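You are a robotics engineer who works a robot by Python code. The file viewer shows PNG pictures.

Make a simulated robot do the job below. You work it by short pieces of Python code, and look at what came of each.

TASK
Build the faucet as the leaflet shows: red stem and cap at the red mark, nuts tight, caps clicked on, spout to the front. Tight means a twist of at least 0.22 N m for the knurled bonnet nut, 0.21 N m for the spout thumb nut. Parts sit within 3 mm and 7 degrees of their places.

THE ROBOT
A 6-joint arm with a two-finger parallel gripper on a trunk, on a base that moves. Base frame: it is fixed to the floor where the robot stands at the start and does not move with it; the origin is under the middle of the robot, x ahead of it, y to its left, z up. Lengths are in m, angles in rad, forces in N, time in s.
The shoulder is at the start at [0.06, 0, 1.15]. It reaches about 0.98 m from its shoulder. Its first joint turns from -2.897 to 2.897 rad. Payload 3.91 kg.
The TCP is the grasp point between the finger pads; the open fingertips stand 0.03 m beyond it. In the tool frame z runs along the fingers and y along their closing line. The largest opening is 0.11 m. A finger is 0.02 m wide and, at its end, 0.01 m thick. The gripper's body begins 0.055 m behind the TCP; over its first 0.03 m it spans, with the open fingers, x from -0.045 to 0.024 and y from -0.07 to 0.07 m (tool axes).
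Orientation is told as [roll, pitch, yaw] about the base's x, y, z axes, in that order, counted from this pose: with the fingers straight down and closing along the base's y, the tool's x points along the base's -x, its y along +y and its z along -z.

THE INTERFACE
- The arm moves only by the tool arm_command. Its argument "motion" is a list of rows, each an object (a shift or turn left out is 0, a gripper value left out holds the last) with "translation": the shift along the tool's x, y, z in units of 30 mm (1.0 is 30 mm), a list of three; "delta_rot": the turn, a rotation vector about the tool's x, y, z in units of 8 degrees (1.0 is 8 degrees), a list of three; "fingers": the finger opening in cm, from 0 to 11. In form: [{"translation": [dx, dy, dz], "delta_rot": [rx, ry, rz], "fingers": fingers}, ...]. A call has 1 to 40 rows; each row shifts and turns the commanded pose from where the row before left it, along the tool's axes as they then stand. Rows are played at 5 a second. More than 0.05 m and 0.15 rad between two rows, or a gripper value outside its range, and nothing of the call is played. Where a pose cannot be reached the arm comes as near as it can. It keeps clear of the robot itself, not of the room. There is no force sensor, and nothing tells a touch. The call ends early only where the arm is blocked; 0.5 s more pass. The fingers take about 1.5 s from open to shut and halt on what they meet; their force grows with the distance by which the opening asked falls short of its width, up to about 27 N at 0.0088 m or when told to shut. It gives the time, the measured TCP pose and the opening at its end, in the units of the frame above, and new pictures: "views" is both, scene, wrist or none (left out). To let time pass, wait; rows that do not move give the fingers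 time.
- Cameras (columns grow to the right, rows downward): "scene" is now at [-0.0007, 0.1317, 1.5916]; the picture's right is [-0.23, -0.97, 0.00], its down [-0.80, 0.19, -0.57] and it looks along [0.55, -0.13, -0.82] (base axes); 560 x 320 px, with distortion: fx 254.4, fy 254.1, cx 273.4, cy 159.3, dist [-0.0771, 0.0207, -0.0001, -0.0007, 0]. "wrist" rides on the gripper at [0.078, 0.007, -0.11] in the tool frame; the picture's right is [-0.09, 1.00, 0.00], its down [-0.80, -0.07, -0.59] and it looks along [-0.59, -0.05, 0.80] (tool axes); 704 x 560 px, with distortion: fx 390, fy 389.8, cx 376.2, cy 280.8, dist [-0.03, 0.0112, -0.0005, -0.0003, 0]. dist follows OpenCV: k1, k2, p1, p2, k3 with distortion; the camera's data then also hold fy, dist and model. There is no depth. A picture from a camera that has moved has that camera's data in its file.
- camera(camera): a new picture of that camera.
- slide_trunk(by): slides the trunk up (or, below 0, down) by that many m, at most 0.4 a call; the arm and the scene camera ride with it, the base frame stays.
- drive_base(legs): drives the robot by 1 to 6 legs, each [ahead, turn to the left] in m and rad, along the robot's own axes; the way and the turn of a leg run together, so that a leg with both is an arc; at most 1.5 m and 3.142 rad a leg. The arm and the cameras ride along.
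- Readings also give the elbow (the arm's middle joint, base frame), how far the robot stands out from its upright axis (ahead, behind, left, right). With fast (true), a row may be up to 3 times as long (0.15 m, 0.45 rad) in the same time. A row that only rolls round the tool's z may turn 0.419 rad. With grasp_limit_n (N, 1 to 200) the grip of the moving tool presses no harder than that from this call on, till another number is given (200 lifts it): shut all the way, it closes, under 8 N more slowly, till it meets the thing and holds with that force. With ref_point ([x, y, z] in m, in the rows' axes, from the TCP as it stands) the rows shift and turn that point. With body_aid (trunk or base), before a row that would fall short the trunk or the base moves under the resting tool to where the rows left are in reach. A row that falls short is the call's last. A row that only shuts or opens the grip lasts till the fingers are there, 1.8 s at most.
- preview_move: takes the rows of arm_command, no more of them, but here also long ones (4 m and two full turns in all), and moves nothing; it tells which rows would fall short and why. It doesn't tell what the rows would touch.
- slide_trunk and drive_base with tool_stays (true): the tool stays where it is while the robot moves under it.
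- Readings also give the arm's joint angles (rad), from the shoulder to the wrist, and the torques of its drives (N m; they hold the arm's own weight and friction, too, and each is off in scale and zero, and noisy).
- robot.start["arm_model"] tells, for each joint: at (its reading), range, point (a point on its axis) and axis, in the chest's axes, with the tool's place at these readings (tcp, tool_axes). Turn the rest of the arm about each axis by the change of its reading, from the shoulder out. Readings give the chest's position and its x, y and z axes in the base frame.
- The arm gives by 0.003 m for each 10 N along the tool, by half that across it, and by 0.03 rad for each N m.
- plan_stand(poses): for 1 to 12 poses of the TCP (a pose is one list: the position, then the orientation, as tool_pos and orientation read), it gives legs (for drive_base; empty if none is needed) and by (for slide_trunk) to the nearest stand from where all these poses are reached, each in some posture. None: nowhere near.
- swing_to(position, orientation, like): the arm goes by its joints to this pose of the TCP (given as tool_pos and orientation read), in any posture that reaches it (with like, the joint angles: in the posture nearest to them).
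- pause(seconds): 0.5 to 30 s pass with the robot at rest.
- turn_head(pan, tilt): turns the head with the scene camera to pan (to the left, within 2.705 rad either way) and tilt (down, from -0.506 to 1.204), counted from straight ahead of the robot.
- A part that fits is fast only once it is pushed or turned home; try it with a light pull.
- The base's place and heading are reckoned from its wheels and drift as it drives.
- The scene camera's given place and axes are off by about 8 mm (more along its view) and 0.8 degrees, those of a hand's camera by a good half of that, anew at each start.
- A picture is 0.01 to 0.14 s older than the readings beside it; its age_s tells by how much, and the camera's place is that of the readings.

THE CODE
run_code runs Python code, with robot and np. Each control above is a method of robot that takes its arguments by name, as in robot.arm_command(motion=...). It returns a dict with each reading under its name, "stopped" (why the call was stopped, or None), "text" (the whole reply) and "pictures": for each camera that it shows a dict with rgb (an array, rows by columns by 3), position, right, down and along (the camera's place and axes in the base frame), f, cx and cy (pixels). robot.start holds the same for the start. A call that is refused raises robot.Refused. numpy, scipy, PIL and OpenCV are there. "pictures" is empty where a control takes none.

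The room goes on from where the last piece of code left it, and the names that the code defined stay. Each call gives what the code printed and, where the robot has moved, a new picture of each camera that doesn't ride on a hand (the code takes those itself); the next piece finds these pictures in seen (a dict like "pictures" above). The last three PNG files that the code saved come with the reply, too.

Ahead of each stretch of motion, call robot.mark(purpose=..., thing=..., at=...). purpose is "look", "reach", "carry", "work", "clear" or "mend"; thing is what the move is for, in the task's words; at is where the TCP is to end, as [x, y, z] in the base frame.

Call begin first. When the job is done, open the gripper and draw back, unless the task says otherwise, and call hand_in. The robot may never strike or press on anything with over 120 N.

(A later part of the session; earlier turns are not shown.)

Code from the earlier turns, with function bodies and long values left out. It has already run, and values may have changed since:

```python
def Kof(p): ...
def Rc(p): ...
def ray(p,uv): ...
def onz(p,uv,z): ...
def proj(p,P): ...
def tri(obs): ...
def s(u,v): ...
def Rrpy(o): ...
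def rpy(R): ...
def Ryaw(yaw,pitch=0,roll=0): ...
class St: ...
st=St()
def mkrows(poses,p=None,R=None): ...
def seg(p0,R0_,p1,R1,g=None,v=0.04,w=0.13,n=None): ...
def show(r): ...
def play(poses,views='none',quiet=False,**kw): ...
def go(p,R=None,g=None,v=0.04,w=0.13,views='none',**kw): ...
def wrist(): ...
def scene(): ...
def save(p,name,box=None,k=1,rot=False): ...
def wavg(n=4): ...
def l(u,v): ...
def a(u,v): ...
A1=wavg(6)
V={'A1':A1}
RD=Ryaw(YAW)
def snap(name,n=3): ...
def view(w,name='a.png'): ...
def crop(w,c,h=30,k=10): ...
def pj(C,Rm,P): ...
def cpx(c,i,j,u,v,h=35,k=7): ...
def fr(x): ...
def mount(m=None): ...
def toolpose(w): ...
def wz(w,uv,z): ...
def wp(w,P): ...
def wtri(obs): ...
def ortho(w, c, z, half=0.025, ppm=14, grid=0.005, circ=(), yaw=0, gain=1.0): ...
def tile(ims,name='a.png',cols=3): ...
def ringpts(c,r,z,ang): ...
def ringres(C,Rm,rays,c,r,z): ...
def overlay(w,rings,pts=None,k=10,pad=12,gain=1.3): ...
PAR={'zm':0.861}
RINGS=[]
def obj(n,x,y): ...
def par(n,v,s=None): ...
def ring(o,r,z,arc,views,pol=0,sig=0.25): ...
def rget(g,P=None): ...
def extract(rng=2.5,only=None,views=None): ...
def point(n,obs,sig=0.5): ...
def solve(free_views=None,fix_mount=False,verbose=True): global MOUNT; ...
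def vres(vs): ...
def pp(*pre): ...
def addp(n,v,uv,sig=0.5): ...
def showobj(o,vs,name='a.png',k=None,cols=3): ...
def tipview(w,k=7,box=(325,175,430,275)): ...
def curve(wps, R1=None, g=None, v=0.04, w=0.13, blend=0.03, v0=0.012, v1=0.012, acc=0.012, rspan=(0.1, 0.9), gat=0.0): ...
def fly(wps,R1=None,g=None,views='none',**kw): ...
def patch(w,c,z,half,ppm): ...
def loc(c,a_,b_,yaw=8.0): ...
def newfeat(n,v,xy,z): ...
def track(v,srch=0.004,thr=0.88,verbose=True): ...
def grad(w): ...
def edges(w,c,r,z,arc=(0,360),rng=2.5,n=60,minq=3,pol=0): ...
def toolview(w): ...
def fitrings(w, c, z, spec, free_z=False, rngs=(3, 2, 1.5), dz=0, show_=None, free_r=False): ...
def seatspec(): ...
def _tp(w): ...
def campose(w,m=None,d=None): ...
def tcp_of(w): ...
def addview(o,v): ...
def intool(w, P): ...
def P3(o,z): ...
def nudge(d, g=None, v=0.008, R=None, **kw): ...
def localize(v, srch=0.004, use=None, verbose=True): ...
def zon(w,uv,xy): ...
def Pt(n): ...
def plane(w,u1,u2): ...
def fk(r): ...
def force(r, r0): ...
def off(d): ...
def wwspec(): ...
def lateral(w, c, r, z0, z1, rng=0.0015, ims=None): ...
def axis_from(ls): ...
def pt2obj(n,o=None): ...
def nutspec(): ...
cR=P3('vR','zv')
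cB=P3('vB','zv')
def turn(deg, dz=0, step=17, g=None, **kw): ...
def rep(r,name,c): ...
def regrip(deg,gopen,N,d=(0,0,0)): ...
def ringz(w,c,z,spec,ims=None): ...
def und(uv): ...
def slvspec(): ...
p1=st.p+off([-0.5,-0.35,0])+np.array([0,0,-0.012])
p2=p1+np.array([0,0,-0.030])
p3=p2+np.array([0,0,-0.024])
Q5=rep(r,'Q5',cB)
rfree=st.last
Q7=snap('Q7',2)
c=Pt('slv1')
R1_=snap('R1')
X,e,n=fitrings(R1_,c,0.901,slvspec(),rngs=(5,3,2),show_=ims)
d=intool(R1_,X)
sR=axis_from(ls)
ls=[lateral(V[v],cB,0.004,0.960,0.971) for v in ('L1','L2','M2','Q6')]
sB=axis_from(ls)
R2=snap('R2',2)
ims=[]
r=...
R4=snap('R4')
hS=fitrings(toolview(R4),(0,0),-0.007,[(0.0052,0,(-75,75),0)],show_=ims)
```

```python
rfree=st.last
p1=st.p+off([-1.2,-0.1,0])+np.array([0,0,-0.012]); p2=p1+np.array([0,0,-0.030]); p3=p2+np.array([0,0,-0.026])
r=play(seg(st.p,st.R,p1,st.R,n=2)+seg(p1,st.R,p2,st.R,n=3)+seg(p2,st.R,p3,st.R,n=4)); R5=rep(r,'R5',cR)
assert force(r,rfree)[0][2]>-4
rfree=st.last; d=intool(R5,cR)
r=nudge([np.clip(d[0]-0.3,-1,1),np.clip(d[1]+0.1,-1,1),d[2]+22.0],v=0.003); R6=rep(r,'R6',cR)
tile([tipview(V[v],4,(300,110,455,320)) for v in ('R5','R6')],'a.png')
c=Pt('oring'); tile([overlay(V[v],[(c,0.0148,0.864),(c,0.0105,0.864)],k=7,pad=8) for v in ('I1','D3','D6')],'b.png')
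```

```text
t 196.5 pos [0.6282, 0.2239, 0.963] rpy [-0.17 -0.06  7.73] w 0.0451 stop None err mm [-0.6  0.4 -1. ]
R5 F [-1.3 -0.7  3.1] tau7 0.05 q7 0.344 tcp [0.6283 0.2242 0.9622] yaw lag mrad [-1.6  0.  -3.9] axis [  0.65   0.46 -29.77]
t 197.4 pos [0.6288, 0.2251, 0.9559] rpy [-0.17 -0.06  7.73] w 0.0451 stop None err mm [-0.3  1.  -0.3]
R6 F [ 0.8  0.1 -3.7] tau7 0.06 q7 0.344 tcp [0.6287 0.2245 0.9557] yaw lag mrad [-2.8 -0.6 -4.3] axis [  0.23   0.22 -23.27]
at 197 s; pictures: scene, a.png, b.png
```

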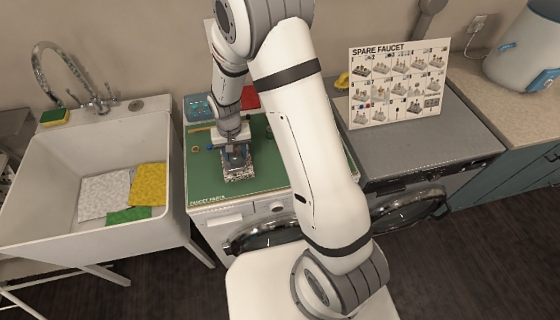

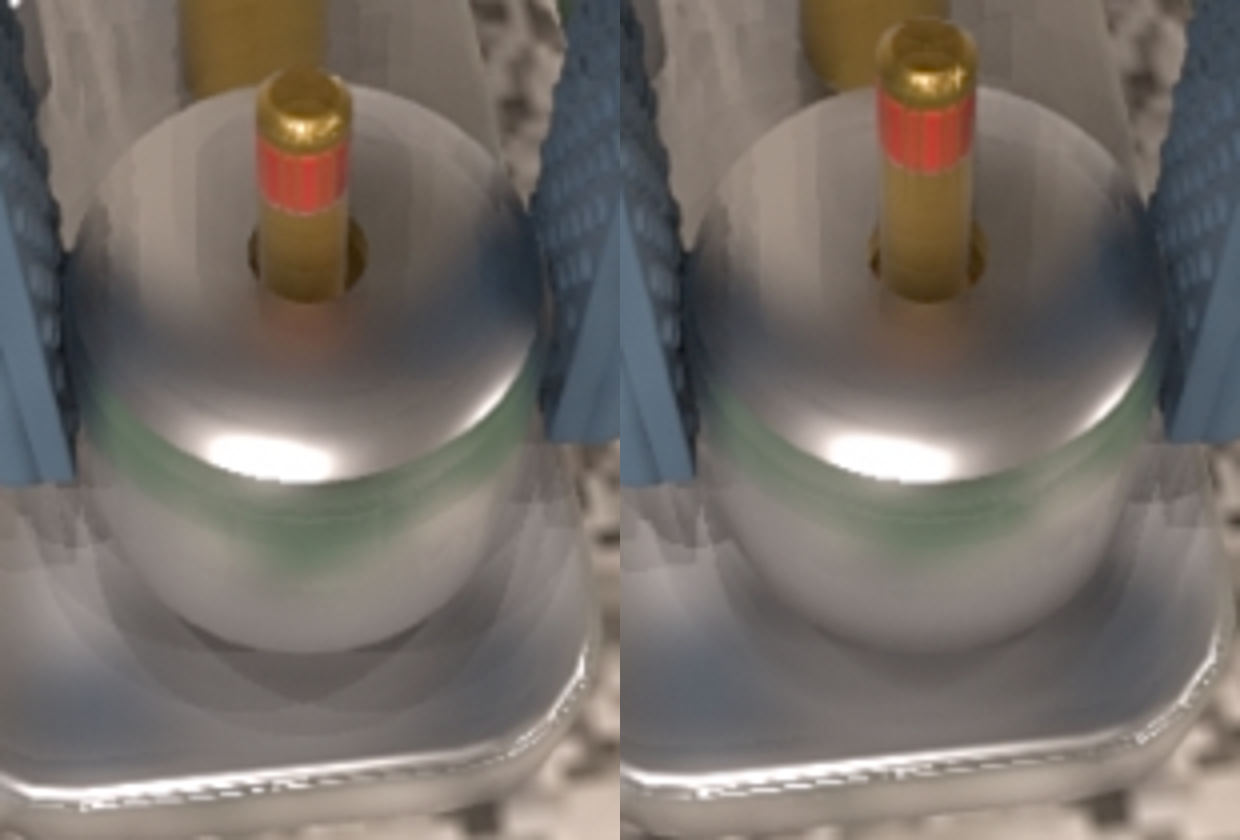

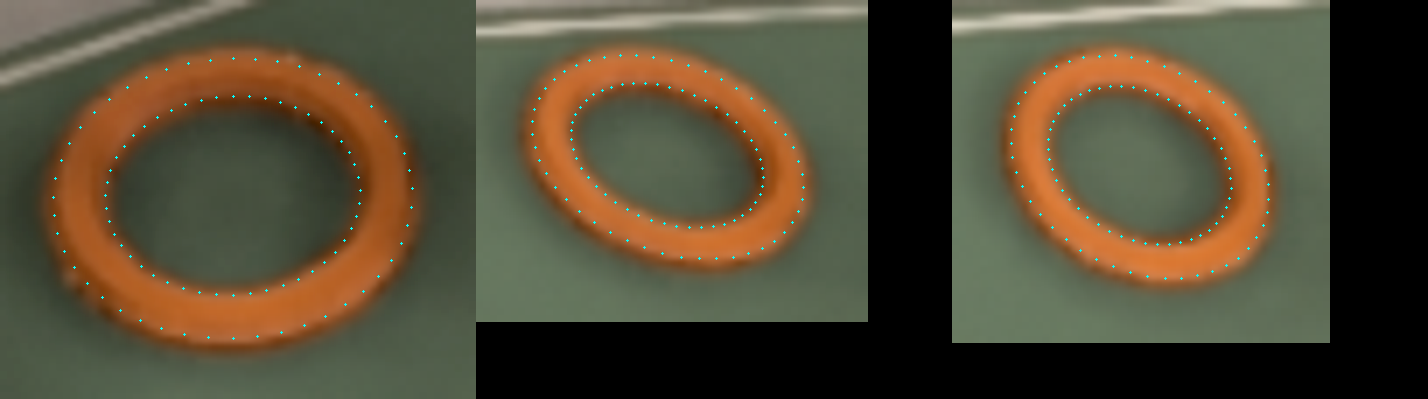

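```python
cP=(cR+cB)/2; ims=[]
ls=[lateral(V[v],cP,0.0102,0.925,0.945,ims=ims) for v in ('G4','H4','C1')]+[lateral(V['C2'],cP,0.0102,0.93,0.945,ims=ims)]; print([np.round(l_[2:],5) for l_ in ls]); print(axis_from(ls),cP)
obj('post',cP[0],cP[1]); par('zp',0.957); par('post.r',0.0102)
ring('post','post.r','zp',(100,150),['G4','H4','D3','E4','N4','Q4','C1'],-2,0.4); ring('post','post.r','zp',(210,260),['G4','H4','D3','E4','N4','Q4','C1'],-2,0.4)
ring('post','post.r','zp',(150,210),['D3','E4','N4'],-2,0.4)
c=pt2obj('oring'); par('zo',0.864); par('o.r',0.0155); par('o.ri',0.0107)
ring('oring','o.r','zo',(0,360),['I1','D3','D6','E4','G4','H4','A1'],-2,0.5); ring('oring','o.r','zo',(100,260),['H1'],-2,0.5); ring('oring','o.ri','zo',(0,360),['I1','D3','D6','E4'],2,0.5); ring('oring','o.ri','zo',(100,260),['H1'],2,0.5)
addp('stud','N4',a(681,566),0.8); addp('sock','N4',a(826,573),0.8); addp('stud','Q4',a(878,458),0.8); addp('sock','Q4',a(760,628),0.8)
extract(3,only=['post','oring']); solve(); extract(2,only=['post','oring']); solve(); pp('post','zp','o','zo','zm','stud','sock','v','zv')
cR=P3('vR','zv'); cB=P3('vB','zv')
showobj('post',['G4','D3','N4'],'a.png'); showobj('oring',['I1','D3','D6'],'b.png')
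```

```text
[array([0.01  , 0.0002]), array([0.0095, 0.0002]), array([0.0097, 0.0001]), array([ 0.0098, -0.0003])]
[0.6884 0.2338] [0.6882 0.2339 0.9324]
chi2 2079.1 n 5673 mount [ -1.0615   1.1065  -1.1559  -2.1237 -10.0052  -6.5355] +- [0.12 0.09 0.27 0.48 0.5  0.54] F [0.7982 9.1102]
chi2 2069.0 n 5673 mount [ -1.0468   1.1083  -1.1551  -2.197  -10.0095  -6.5252] +- [0.12 0.09 0.27 0.48 0.5  0.54] F [0.7993 9.1124]
zm 862.05±0.32, sock.X 682.68±0.14, sock.Y 267.18±0.15, sock.Z 930.44±0.39, vR.x 628.80±0.09, vR.y 224.59±0.09, zv 932.29±0.29, v.r 13.40±0.04, v.ri 9.63±0.04, vB.x 747.50±0.09, vB.y 242.94±0.08, stud.X 688.32±0.14, stud.Y 233.74±0.14, stud.Z 971.15±0.41, post.x 688.13±0.08, post.y 233.78±0.08, zp 957.09±0.31, post.r 9.96±0.05, oring.x 872.97±0.20, oring.y 101.72±0.17, zo 863.15±0.33, o.r 16.12±0.05, o.ri 9.70±0.06
at 197 s; pictures: a.png, b.png
```

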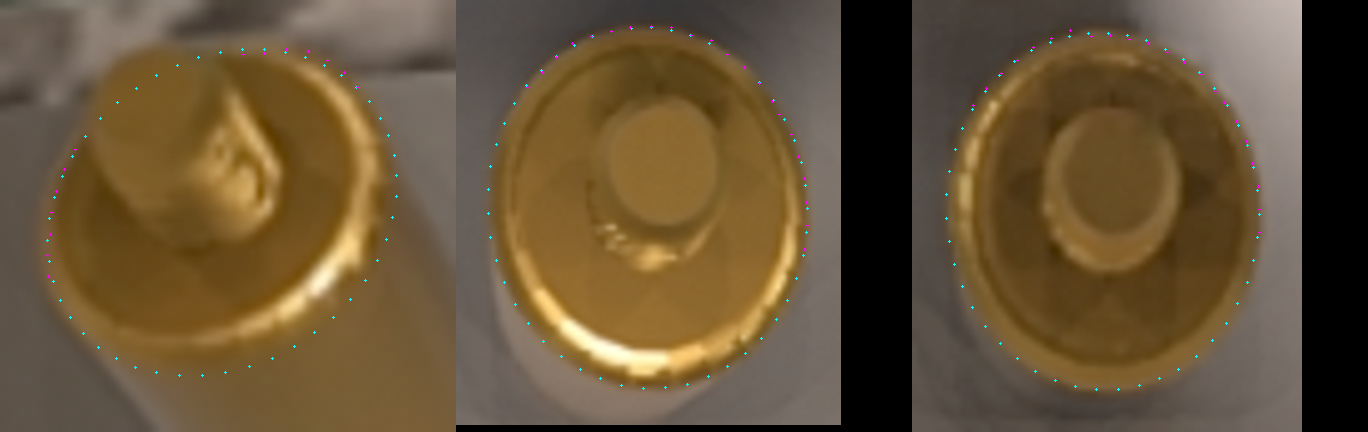

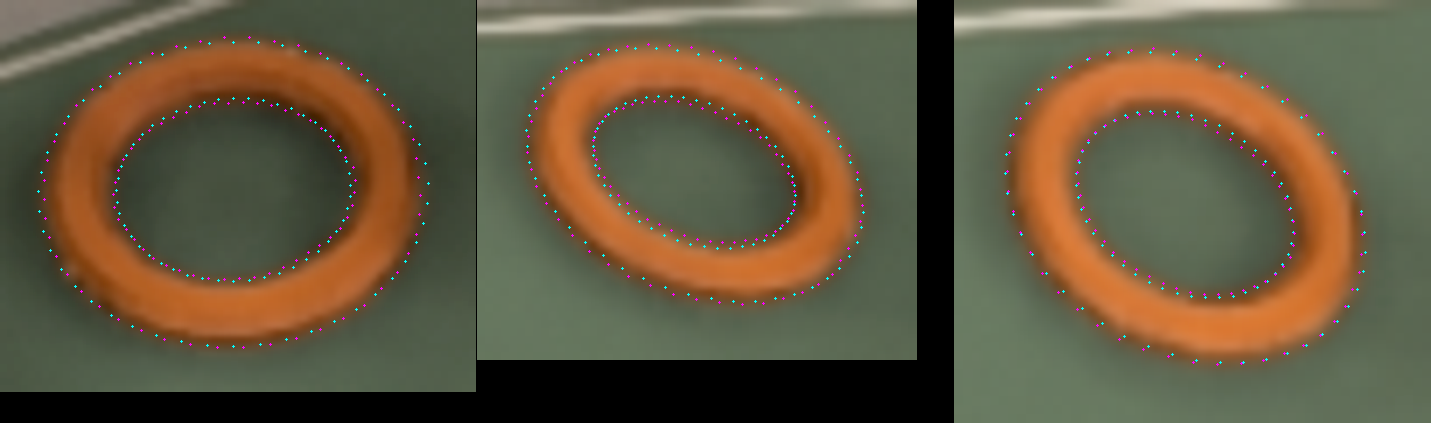

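```python
robot.mark(purpose='clear',thing='chrome sleeve on the red valve',at=[0.629,0.224,1.03])
r=play([(st.p+np.array([0,0,0.001]),st.R,5.6)])
c=P3('oring','zo'); RO=Ryaw(57)
robot.mark(purpose='reach',thing='O-ring',at=[c[0],c[1],0.8925])
r=fly([[st.p[0],st.p[1],1.045],[c[0]+0.001,c[1]-0.0005,1.035],[c[0]+0.001,c[1]-0.0005,0.92]],RO,g=4.0,gat=0.3,blend=0.028,v1=0.008,rspan=(0.15,0.75),w=0.14)
S1_=snap('S1'); view(S1_,'a.png'); localize('S1'); ims=[]
def ospec(): return [(0.0152,0,(0,360),0),(0.0106,0,(0,360),0)]
X,e,n=fitrings(S1_,c,0.864,[(0.0158,0,(0,360),-2),(0.0100,0,(0,360),2)],rngs=(5,3,2),show_=ims); d=intool(S1_,X); print(X,e,n,d,'rod',intool(S1_,Pt('rodtop')))
tile(ims,'b.png')
```

```text
t 198.4 pos [0.6288, 0.2245, 0.9538] rpy [-0.17 -0.06  7.73] w 0.0563 stop None err mm [-0.3  0.4 -3.4]
t 201.6 pos [0.8732, 0.1013, 0.919] rpy [-0.46  0.11 56.89] w 0.0397 stop None err mm [-0.8  0.1 -1. ]
S1 patches 3 rms 0.45 | S1 fit-cam [ 0.8 -0.5 -1.1] [-0.6  0.2 -0.6] fit-read [ 0.  -0.6 -0.4] fit-cmd [-0.7 -0.5 -1.4] [-6.8 -6.6 -1.7]
[0.8731 0.1015 0.864 ] 0.4 144 [  0.68   1.09 -54.57] rod [-40.87 -10.77  46.59]
at 202 s; pictures: scene, a.png, b.png
```

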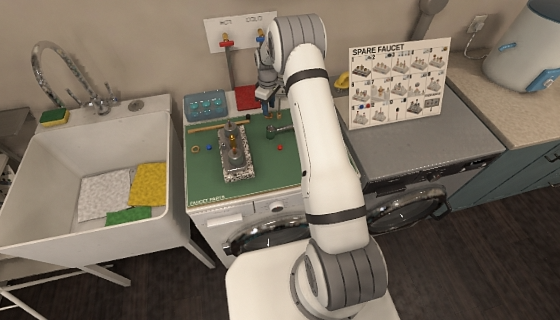

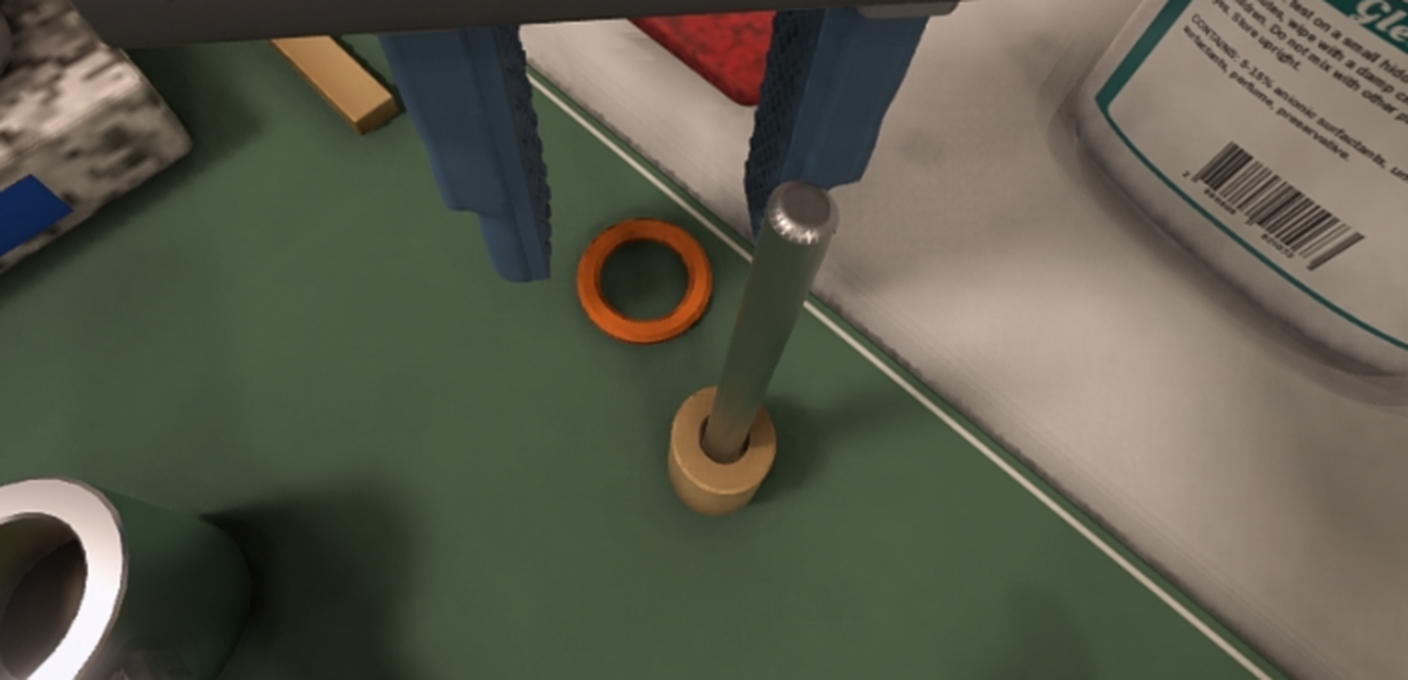

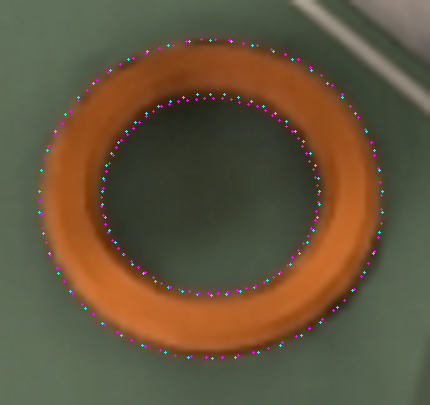

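```python
r0=st.last
r=fly([st.p+off([0.5,1.0,0])+np.array([0,0,-0.0266])],RO,v=0.012,v0=0.01,v1=0.005); print(force(r,r0))
S2_=snap('S2',2); osp=[(0.0157,0,(0,360),-2),(0.0101,0,(0,360),2)]
print(fitrings(toolview(S2_),(0,0),-0.028,osp,True))
r=play([(st.p,st.R,0)],grasp_limit_n=10)
assert 0.028<r['gripper_width']<0.032
cP=P3('post','zp')
robot.mark(purpose='carry',thing='O-ring onto the centre post',at=[cP[0],cP[1],0.942])
r=fly([[st.p[0],st.p[1],1.04],[cP[0]+0.0005,cP[1]-0.0005,1.04],[cP[0]+0.0005,cP[1]-0.0005,0.996]],RO,blend=0.03,v0=0.008,v1=0.006)
S4=snap('S4'); view(S4,'a.png'); localize('S4'); ims=[]
osp2=[(0.0152,0,(-60,60),0),(0.0152,0,(120,240),0),(0.0106,0,(0,360),0)]
print(fitrings(toolview(S4),(0,0),-0.028,osp2,show_=ims))
print('post in tool',intool(S4,cP))
tile(ims+[tipview(S4,5,(315,130,440,300))],'b.png')
```

```text
t 202.7 pos [0.8742, 0.1021, 0.8918] rpy [-0.46  0.11 56.89] w 0.0397 stop None err mm [ 0.8 -0.1 -1.6]
(array([-0.6,  0.9,  1.4]), array([-0.84, -1.18, -0.09,  0.69,  0.03, -0.06,  0.07]))
(array([ 0.0005, -0.0002, -0.0295]), 0.58, 144)
t 204.0 pos [0.873, 0.1027, 0.8926] rpy [-0.34  0.23 56.89] w 0.0304 stop None err mm [-0.4  0.5 -0.8]
t 207.2 pos [0.6872, 0.2339, 0.9933] rpy [-0.11  0.   56.78] w 0.0304 stop None err mm [-1.4  0.6 -2.7]
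S4 patches 15 rms 0.6 | S4 fit-cam [ 0.8 -0.3 -0.7] [-0.2 -0.7 -0. ] fit-read [ 0.6 -0.6  0.7] fit-cmd [-0.9  0.  -2. ] [-1.2 -1.8 -3.7]
(array([-0.0003,  0.0001, -0.028 ]), 0.97, 116)
post in tool [  0.59   0.04 -36.92]
at 207 s; pictures: scene, a.png, b.png
```

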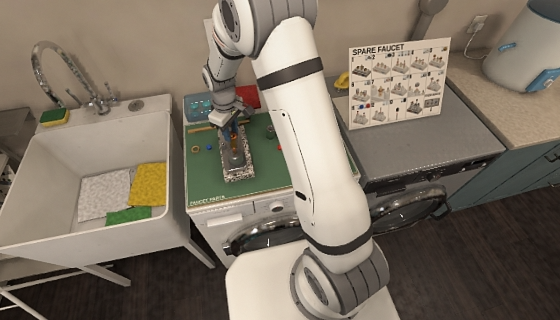

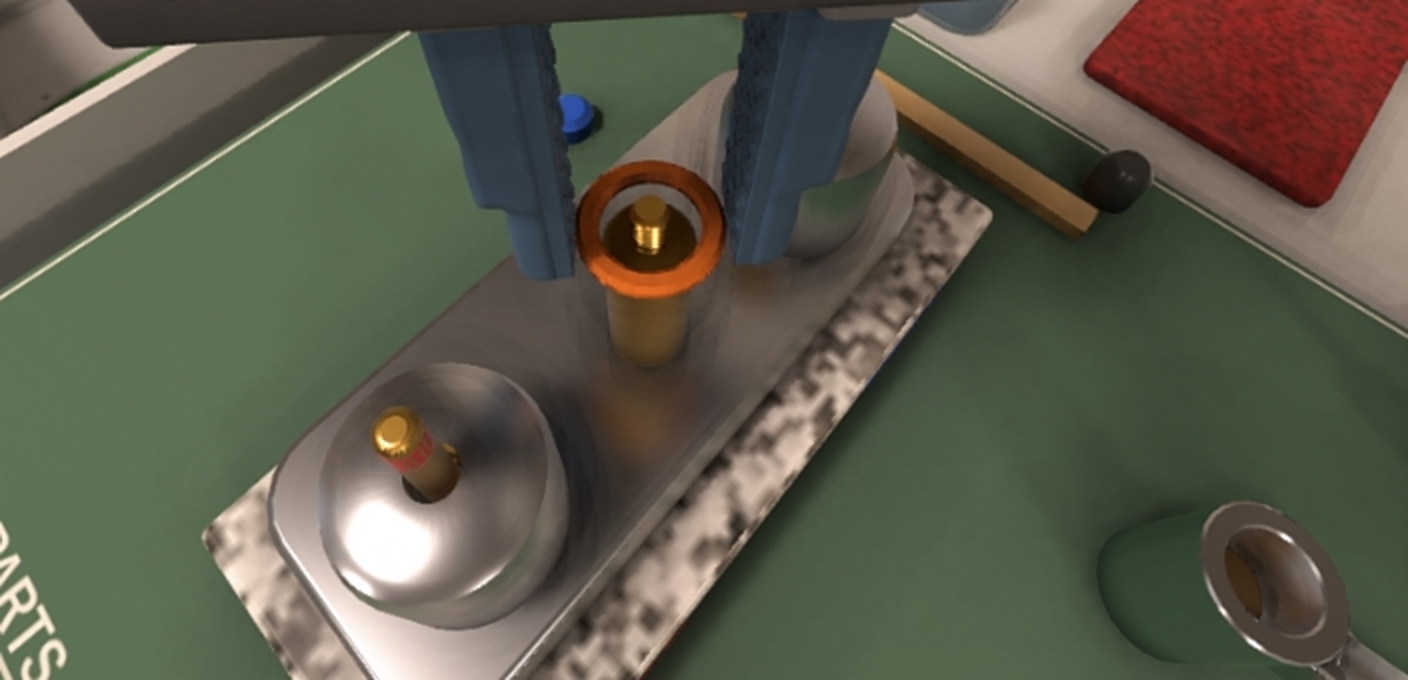

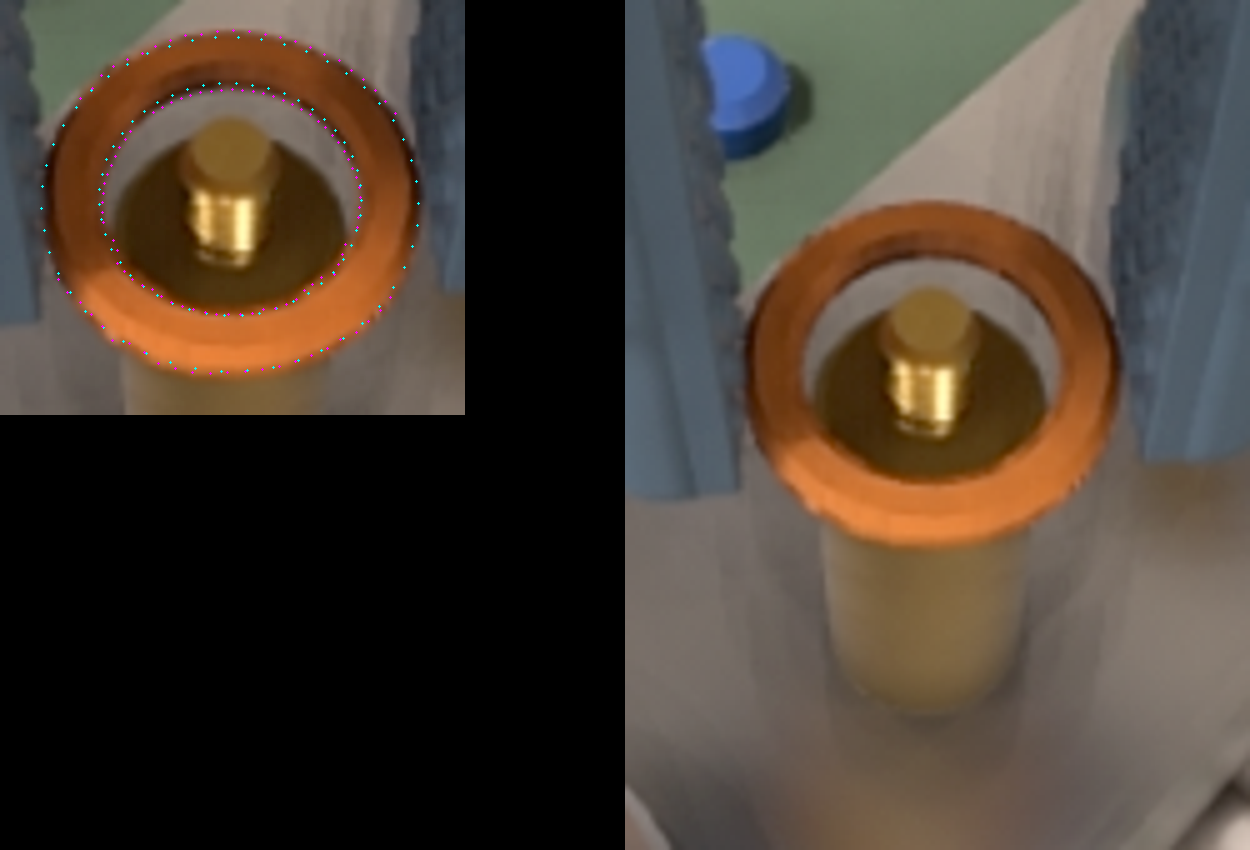

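```python
rfree=st.last
p1=st.p+off([0.7,0,0])+np.array([0,0,-0.003]); p2=p1+np.array([0,0,-0.012])
r=play(seg(st.p,st.R,p1,st.R,n=1)+seg(p1,st.R,p2,st.R,n=4)); S5=rep(r,'S5',cP)
print(fitrings(toolview(S5),(0,0),-0.028,osp2[:2]))
tile([tipview(S5,6,(315,130,440,300))],'a.png')
```

```text
t 208.5 pos [0.6897, 0.2337, 0.9794] rpy [-0.11  0.11 56.78] w 0.0304 stop None err mm [ 0.7 -0.2 -1.6]
S5 F [ 1.1  1.4 -1.4] tau7 0.07 q7 -0.548 tcp [0.6882 0.2338 0.979 ] yaw lag mrad [-2.2 -1.5 -3.9] axis [ -0.02   0.11 -21.89]
(array([-0.   ,  0.   , -0.028]), 0.74, 44)
at 209 s; pictures: scene, a.png
```

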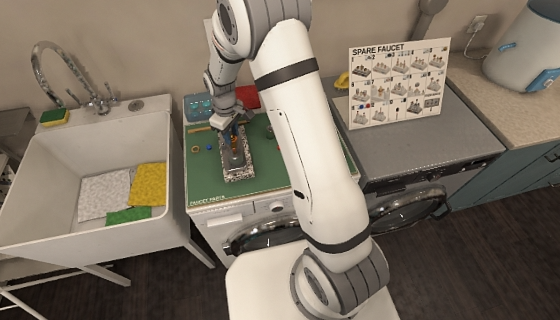

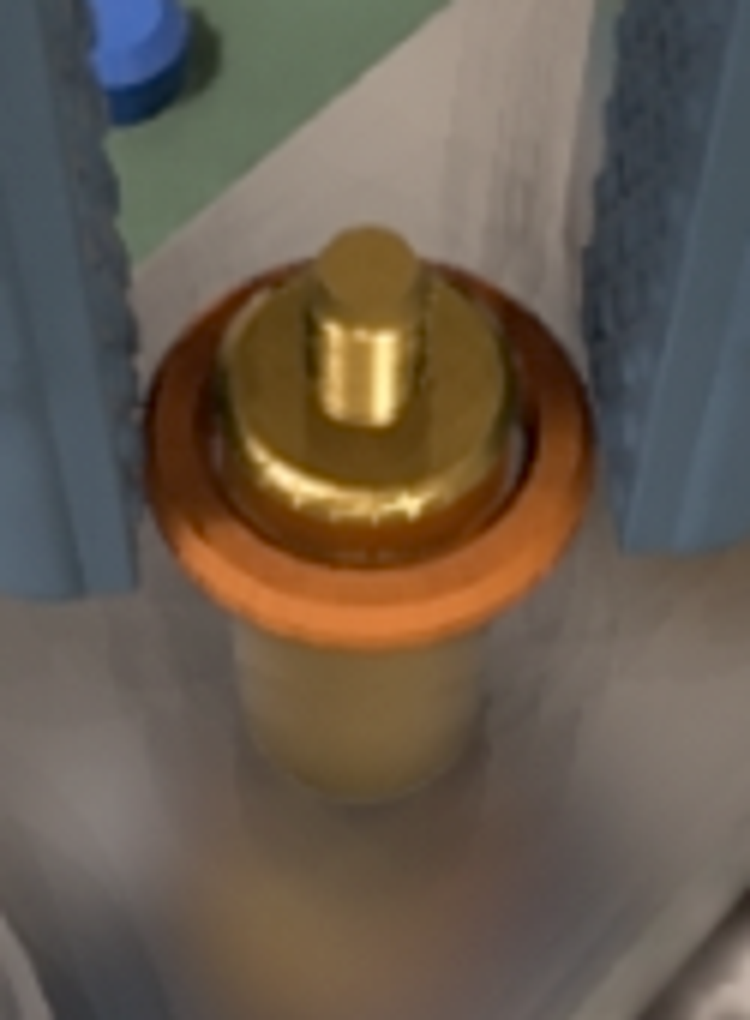

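```python
rfree=st.last
r=fly([st.p+np.array([0,0,-0.0388])],RO,v=0.009,v0=0.006,v1=0.003); S6=rep(r,'S6',cP)
tile([tipview(S6,6,(315,150,440,320))],'a.png')
```

```text
t 210.2 pos [0.688, 0.2346, 0.9408] rpy [ 0.    0.11 56.78] w 0.0304 stop None err mm [-1.   0.7 -1.4]
S6 F [-0.6 -1.4  1.4] tau7 0.13 q7 -0.55 tcp [0.688  0.2337 0.9405] yaw lag mrad [-1.6  0.4 -3.3] axis [ 0.11 -0.1  16.56]
at 210 s; pictures: scene, a.png
```

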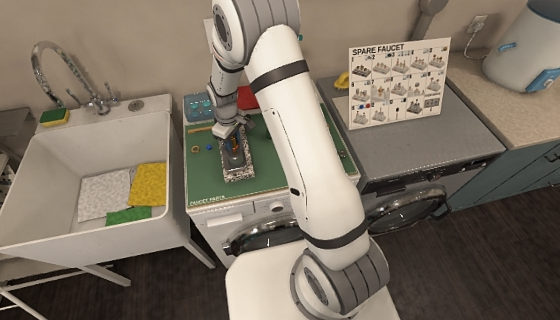

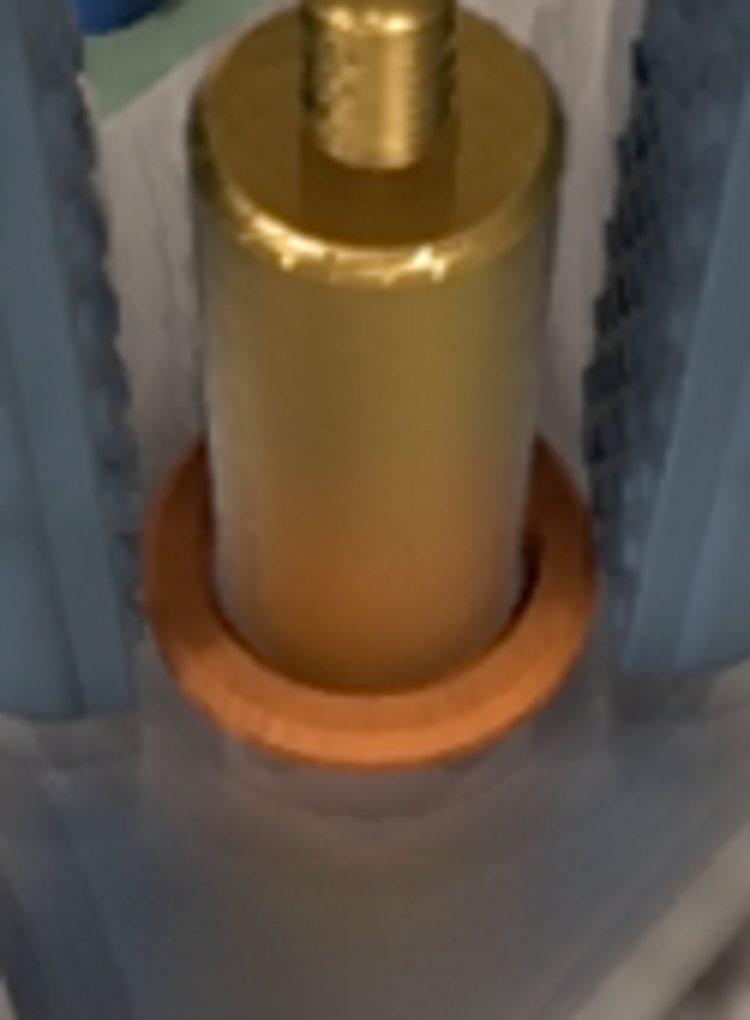

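```python
robot.mark(purpose='clear',thing='O-ring on the centre post',at=[0.688,0.234,1.02])
r=play([(st.p,st.R,3.7)])
S7=snap('S7',2); localize('S7')
c=Pt('hub'); RH=Ryaw(99.5)
robot.mark(purpose='reach',thing='spout',at=[c[0],c[1],0.916])
r=fly([[st.p[0],st.p[1],1.04],[c[0]+0.0005,c[1]-0.0005,1.025],[c[0]+0.0005,c[1]-0.0005,0.95]],RH,g=4.2,gat=0.3,blend=0.025,v1=0.008,rspan=(0.28,0.8),w=0.14)
T1=snap('T1'); view(T1,'a.png'); localize('T1')
tile([tipview(S7,4,(315,150,440,320)),overlay(T1,[(c,0.0155,c[2]),(c,0.0108,c[2]),(c,0.0155,0.862)],k=6,pad=10)],'b.png')
```

```text
t 210.8 pos [0.6882, 0.2347, 0.9405] rpy [ 0.    0.11 56.78] w 0.0374 stop None err mm [-0.8  0.8 -1.7]
S7 patches 14 rms 0.64 | S7 fit-cam [ 1.3 -0.4 -0.5] [ 0.3 -2.1 -2.2] fit-read [-0.  -0.9 -0.2] fit-cmd [-0.8 -0.1 -1.9] [-1.7  0.9 -3.2]
t 213.5 pos [0.7593, 0.1011, 0.9492] rpy [-0.29  0.17 99.12] w 0.0423 stop None err mm [-3.4  0.5 -0.8]
T1 patches 0 rms None | T1 fit-cam [-0.8  0.6 -0.3] [-0.5 -0.1  0.3] fit-read [ 0.8 -0.6  0.3] fit-cmd [-2.6 -0.1 -0.5] [-1.6 -5.3 -6.9]
at 213 s; pictures: scene, a.png, b.png
```

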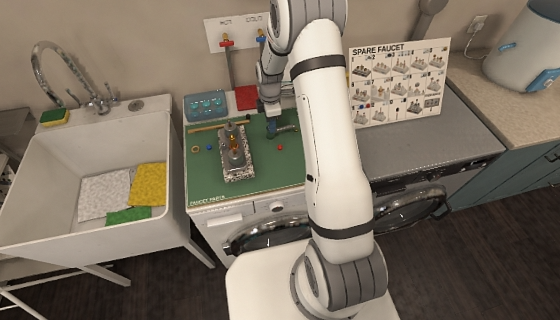

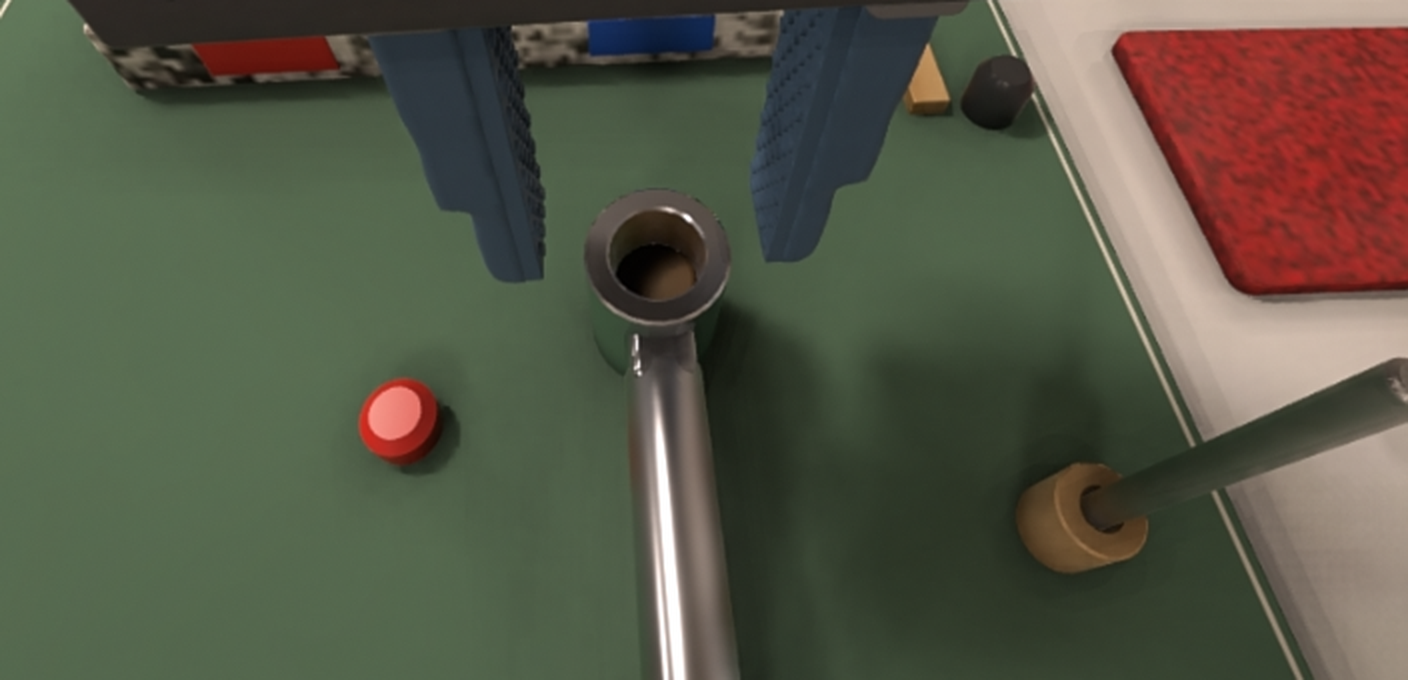

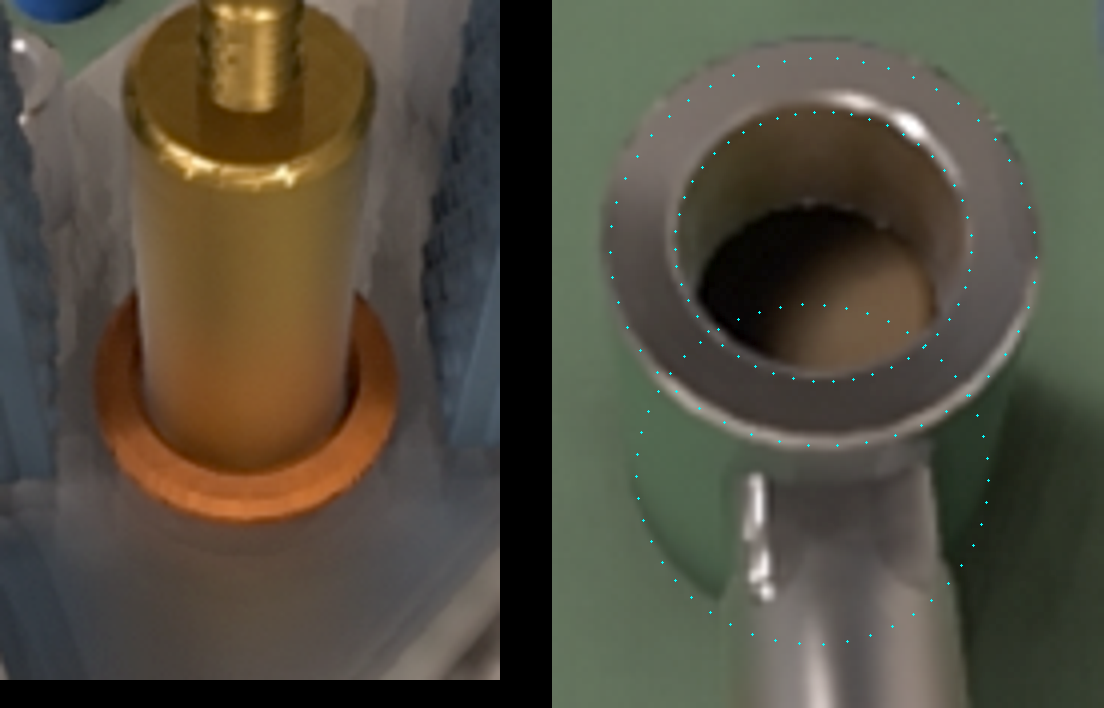

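```python
c=pt2obj('hub'); par('zh',0.907); par('hub.r',0.0158); par('hub.ri',0.0108)
vs=['T1','I1','D6','D3','E4','I4','S4']
ring('hub','hub.r','zh',(100,260),vs,0,0.4); ring('hub','hub.ri','zh',(-75,75),['T1','I1','D6','I4'],0,0.5)
addp('capR','T1',a(395,412),0.7); addp('rodh','T1',a(1102,509),1.0); addp('knob','T1',a(1008,69),1.0); addp('rodh','S1',a(724,437),0.8); addp('rodtop','S1',a(802,207),1.0); addview('oring','S1')
for g in RINGS:
    if g['o']=='oring' and g['arc']!=(0,360): g['views'].remove('S1')
extract(4,only=['hub','oring']); solve(); extract(2,only=['hub']); solve(); pp('hub','zh','capR','knob','rod'); vres(['T1'])
cH=P3('hub','zh'); print('hub',intool(T1,cH))
showobj('hub',['T1','I1','D6'],'a.png')
tile([ortho(V[v],loc(cH,0.045,0,-80),0.896,0.065,3.8,grid=0.01,yaw=-80,circ=[(cH[0],cH[1],0.0158)]) for v in ('T1','I1','A1')],'b.png')
print('tip',wtri([(A1,a(826,203)),(V['C1'],a(996,121)),(V['R4'],a(1160,97)),(V['D1'],a(348,262))]))
```

```text
chi2 2411.2 n 6174 mount [ -0.9592   1.1053  -1.1297  -2.6201 -10.0732  -6.5788] +- [0.12 0.09 0.27 0.47 0.47 0.52] F [0.7998 9.138 ]
chi2 2336.3 n 6185 mount [ -0.9502   1.1079  -1.1385  -2.6398 -10.0837  -6.5873] +- [0.12 0.09 0.27 0.47 0.47 0.52] F [0.8023 9.1396]
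capR.X 703.76±0.19, capR.Y 72.74±0.17, capR.Z 870.52±0.35, rodh.X 859.36±0.25, rodh.Y 61.22±0.23, rodh.Z 883.65±0.46, rodtop.X 859.56±0.25, rodtop.Y 61.38±0.26, rodtop.Z 965.88±0.43, knob.X 865.10±0.53, knob.Y 184.30±0.38, knob.Z 880.43±0.76, hub.x 762.71±0.12, hub.y 101.36±0.13, zh 906.97±0.31, hub.r 15.84±0.08, hub.ri 10.43±0.07
T1 fit-cam [-0.2  0.9 -1. ] [-1.  -0.8  0.5] fit-read [ 1.4 -0.3 -0.5] fit-cmd [-1.9  0.2 -1.3] [-2.1 -6.  -6.7]
hub [  0.35  -1.82 -41.78]
tip (array([0.776 , 0.0043, 0.8761]), [0.42, 0.55, 0.7, 0.82])
at 213 s; pictures: a.png, b.png
```

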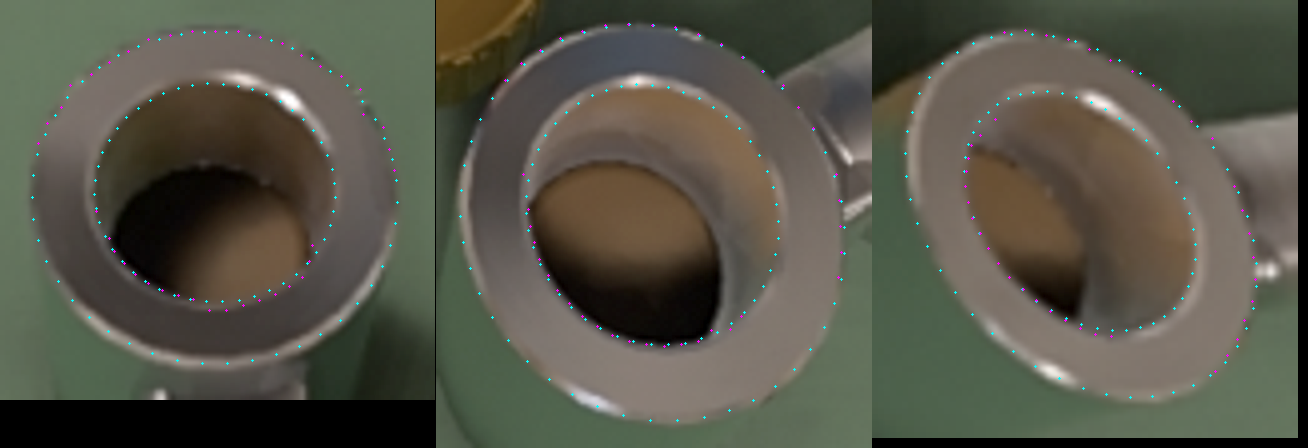

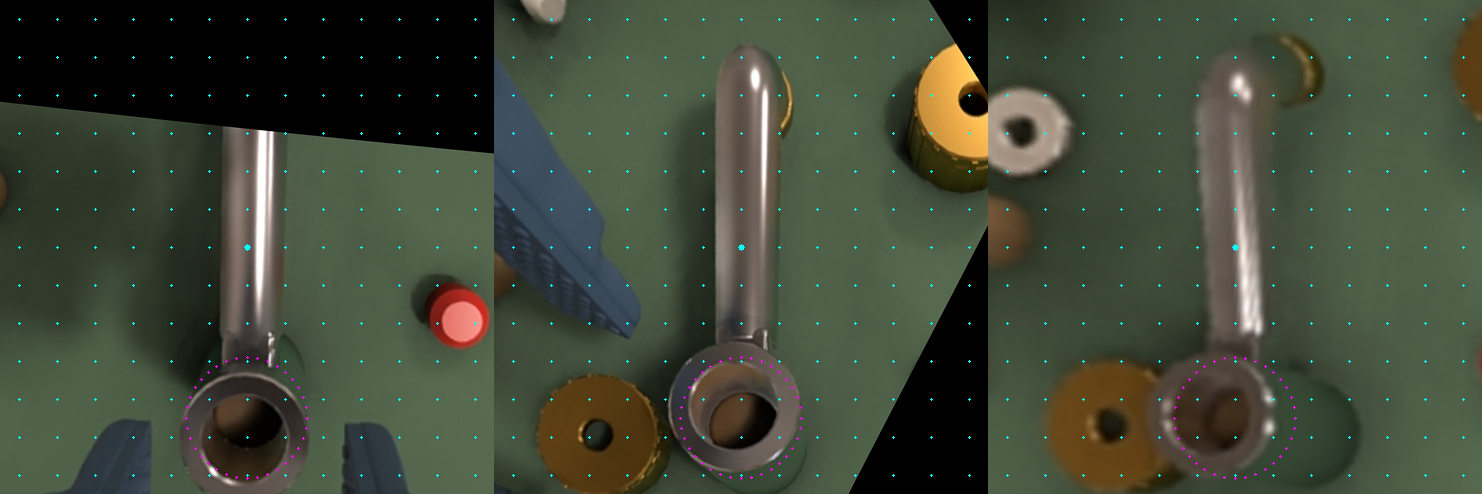

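```python
d=intool(T1,cH)
r=fly([st.p+off([d[0],d[1]+0.4,0])+np.array([0,0,(d[2]+10)/1e3])],RH,v=0.015,v0=0.01,v1=0.006)
T2=snap('T2',2); ims=[]
def hubspec(): return [(PAR['hub.r'],0,(120,240),0),(PAR['hub.ri'],0,(-75,75),0)]
print(fitrings(toolview(T2),(0,0),-0.010,hubspec(),True,show_=ims))
r=play([(st.p,st.R,0)],grasp_limit_n=200)
T3=snap('T3',2); assert 0.029<r['gripper_width']<0.034
cP=P3('post','zp'); RH2=Ryaw(100.2)
robot.mark(purpose='carry',thing='spout onto the centre post',at=[cP[0],cP[1],0.969])
r=fly([[st.p[0],st.p[1],1.055],[cP[0]+0.001,cP[1]-0.0003,1.06],[cP[0]+0.001,cP[1]-0.0003,1.034]],RH2,blend=0.025,v=0.03,v0=0.006,v1=0.006,acc=0.008,rspan=(0.4,0.8))
T4=snap('T4'); view(T4,'a.png'); localize('T4')
print(fitrings(toolview(T3),(0,0),-0.010,hubspec()),fitrings(toolview(T4),(0,0),-0.010,hubspec(),show_=ims))
print('post in tool',intool(T4,cP))
tile(ims+[tipview(T3,3,(315,60,440,300)),tipview(T4,3,(315,60,440,300))],'b.png',cols=4)
```

```text
t 214.6 pos [0.7614, 0.1015, 0.9173] rpy [-0.29  0.17 99.12] w 0.0423 stop None err mm [-2.6  0.3 -0.9]
(array([-0.0022, -0.0004, -0.0051]), 0.64, 51)
t 215.3 pos [0.7616, 0.1016, 0.9172] rpy [-0.29  0.17 99.12] w 0.0316 stop None err mm [-2.4  0.4 -1. ]
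t 218.3 pos [0.689, 0.234, 1.0317] rpy [-0.34 -0.17 99.98] w 0.0313 stop None err mm [-0.1  0.5 -2.3]
T4 patches 20 rms 0.7 | T4 fit-cam [ 0.9 -1.  -0.1] [ 0.3 -0.4  0.8] fit-read [-0.8 -0.6  0.6] fit-cmd [-0.9 -0.1 -1.7] [ 2.2 -6.  -3.2]
(array([ 0.0003, -0.0007, -0.01  ]), 0.66, 35) (array([ 0.    , -0.0002, -0.01  ]), 0.68, 33)
post in tool [  0.31   0.53 -75.13]
at 218 s; pictures: scene, a.png, b.png
```

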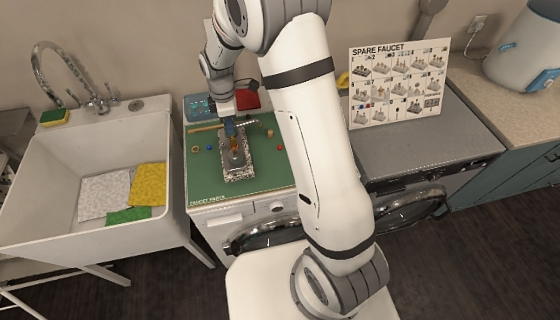

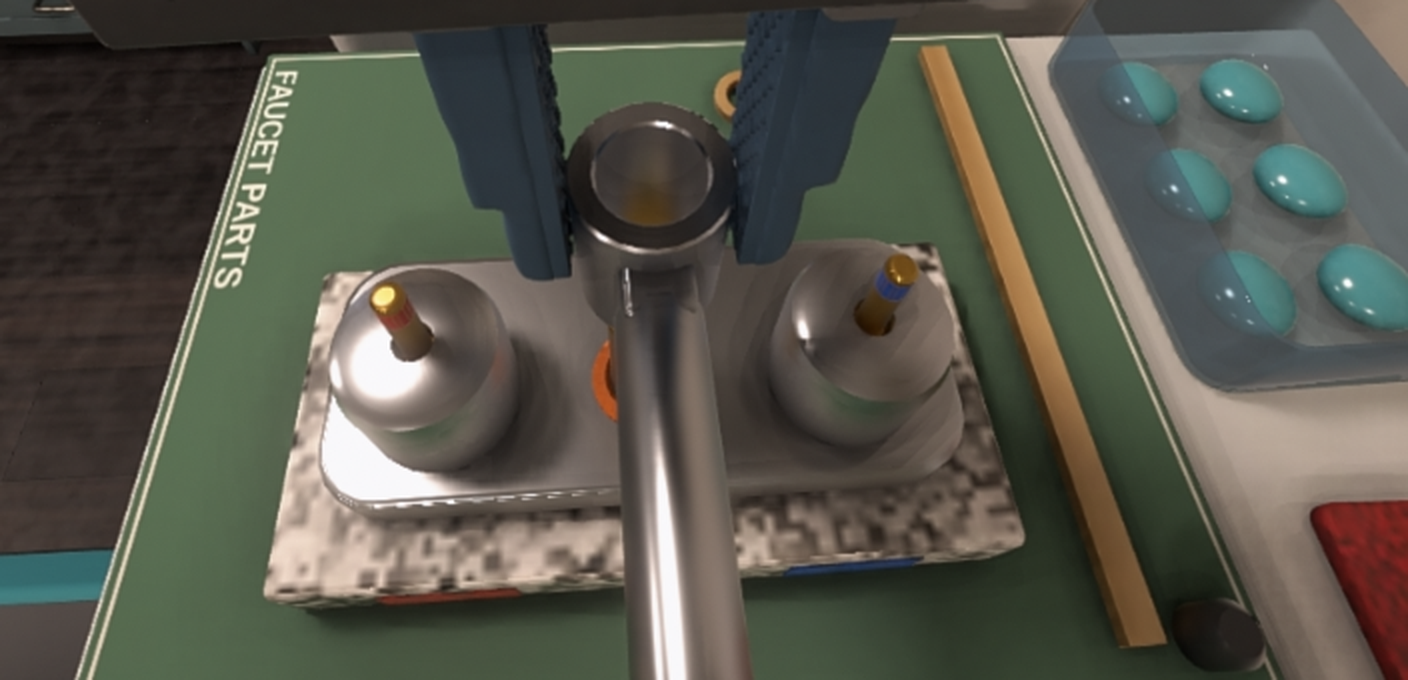

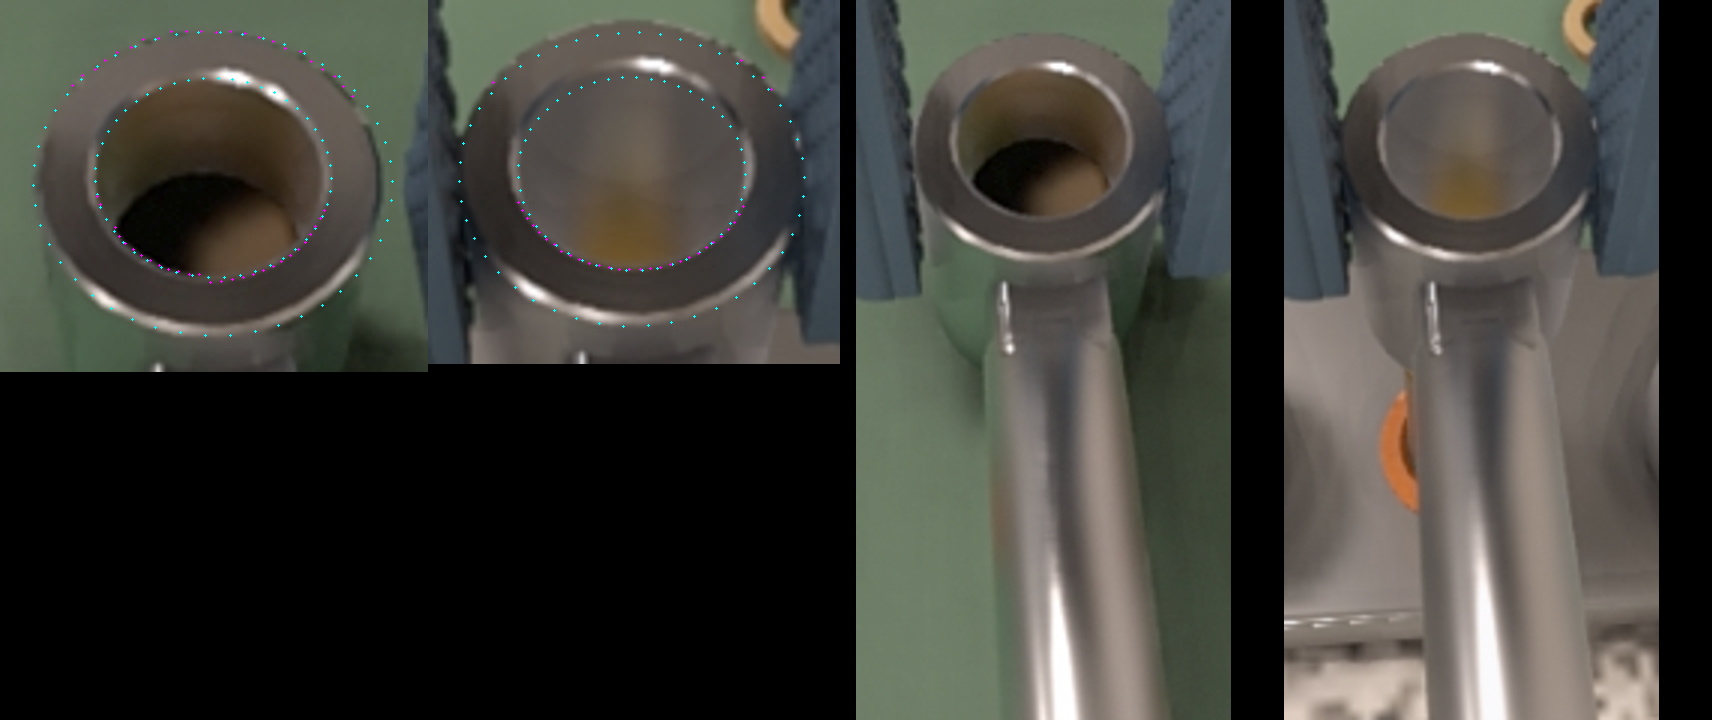

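```python
rfree=st.last
r=fly([st.p+off([-0.3,0.6,0])+np.array([0,0,-0.0175])],RH2,v=0.008,v0=0.006,v1=0.004); T5=rep(r,'T5',cP)
d=intool(T5,cP); rfree=st.last
p1=st.p+off([np.clip(d[0]-0.6,-1,1),np.clip(d[1]+0.1,-1,1),0])+np.array([0,0,-0.001]); p2=p1+np.array([0,0,-0.007])
r=play(seg(st.p,st.R,p1,st.R,n=1)+seg(p1,st.R,p2,st.R,n=3)); T6=rep(r,'T6',cP)
tile([tipview(V[v],3,(315,60,440,300)) for v in ('T4','T5','T6')],'a.png',cols=4)
```

```text
t 219.2 pos [0.6876, 0.2343, 1.0144] rpy [ -0.34   0.34 100.04] w 0.0313 stop None err mm [-1.   1.2 -2.1]
T5 F [ 0.1 -1.1 -0.6] tau7 0.08 q7 -1.295 tcp [0.6876 0.2337 1.015 ] yaw lag mrad [-5.2 -5.9 -3.5] axis [  0.37  -0.18 -57.89]
t 220.2 pos [0.6875, 0.2338, 1.0143] rpy [-0.46  0.46 99.81] w 0.0313 stop None err mm [-1.2  0.9  5.8]
T6 F [  1.7   1.8 -17.1] tau7 0.11 q7 -1.29 tcp [0.6876 0.2331 1.0149] yaw lag mrad [-6.3 -9.  -4.5] axis [  1.05  -0.19 -57.75]
at 220 s; pictures: scene, a.png
```

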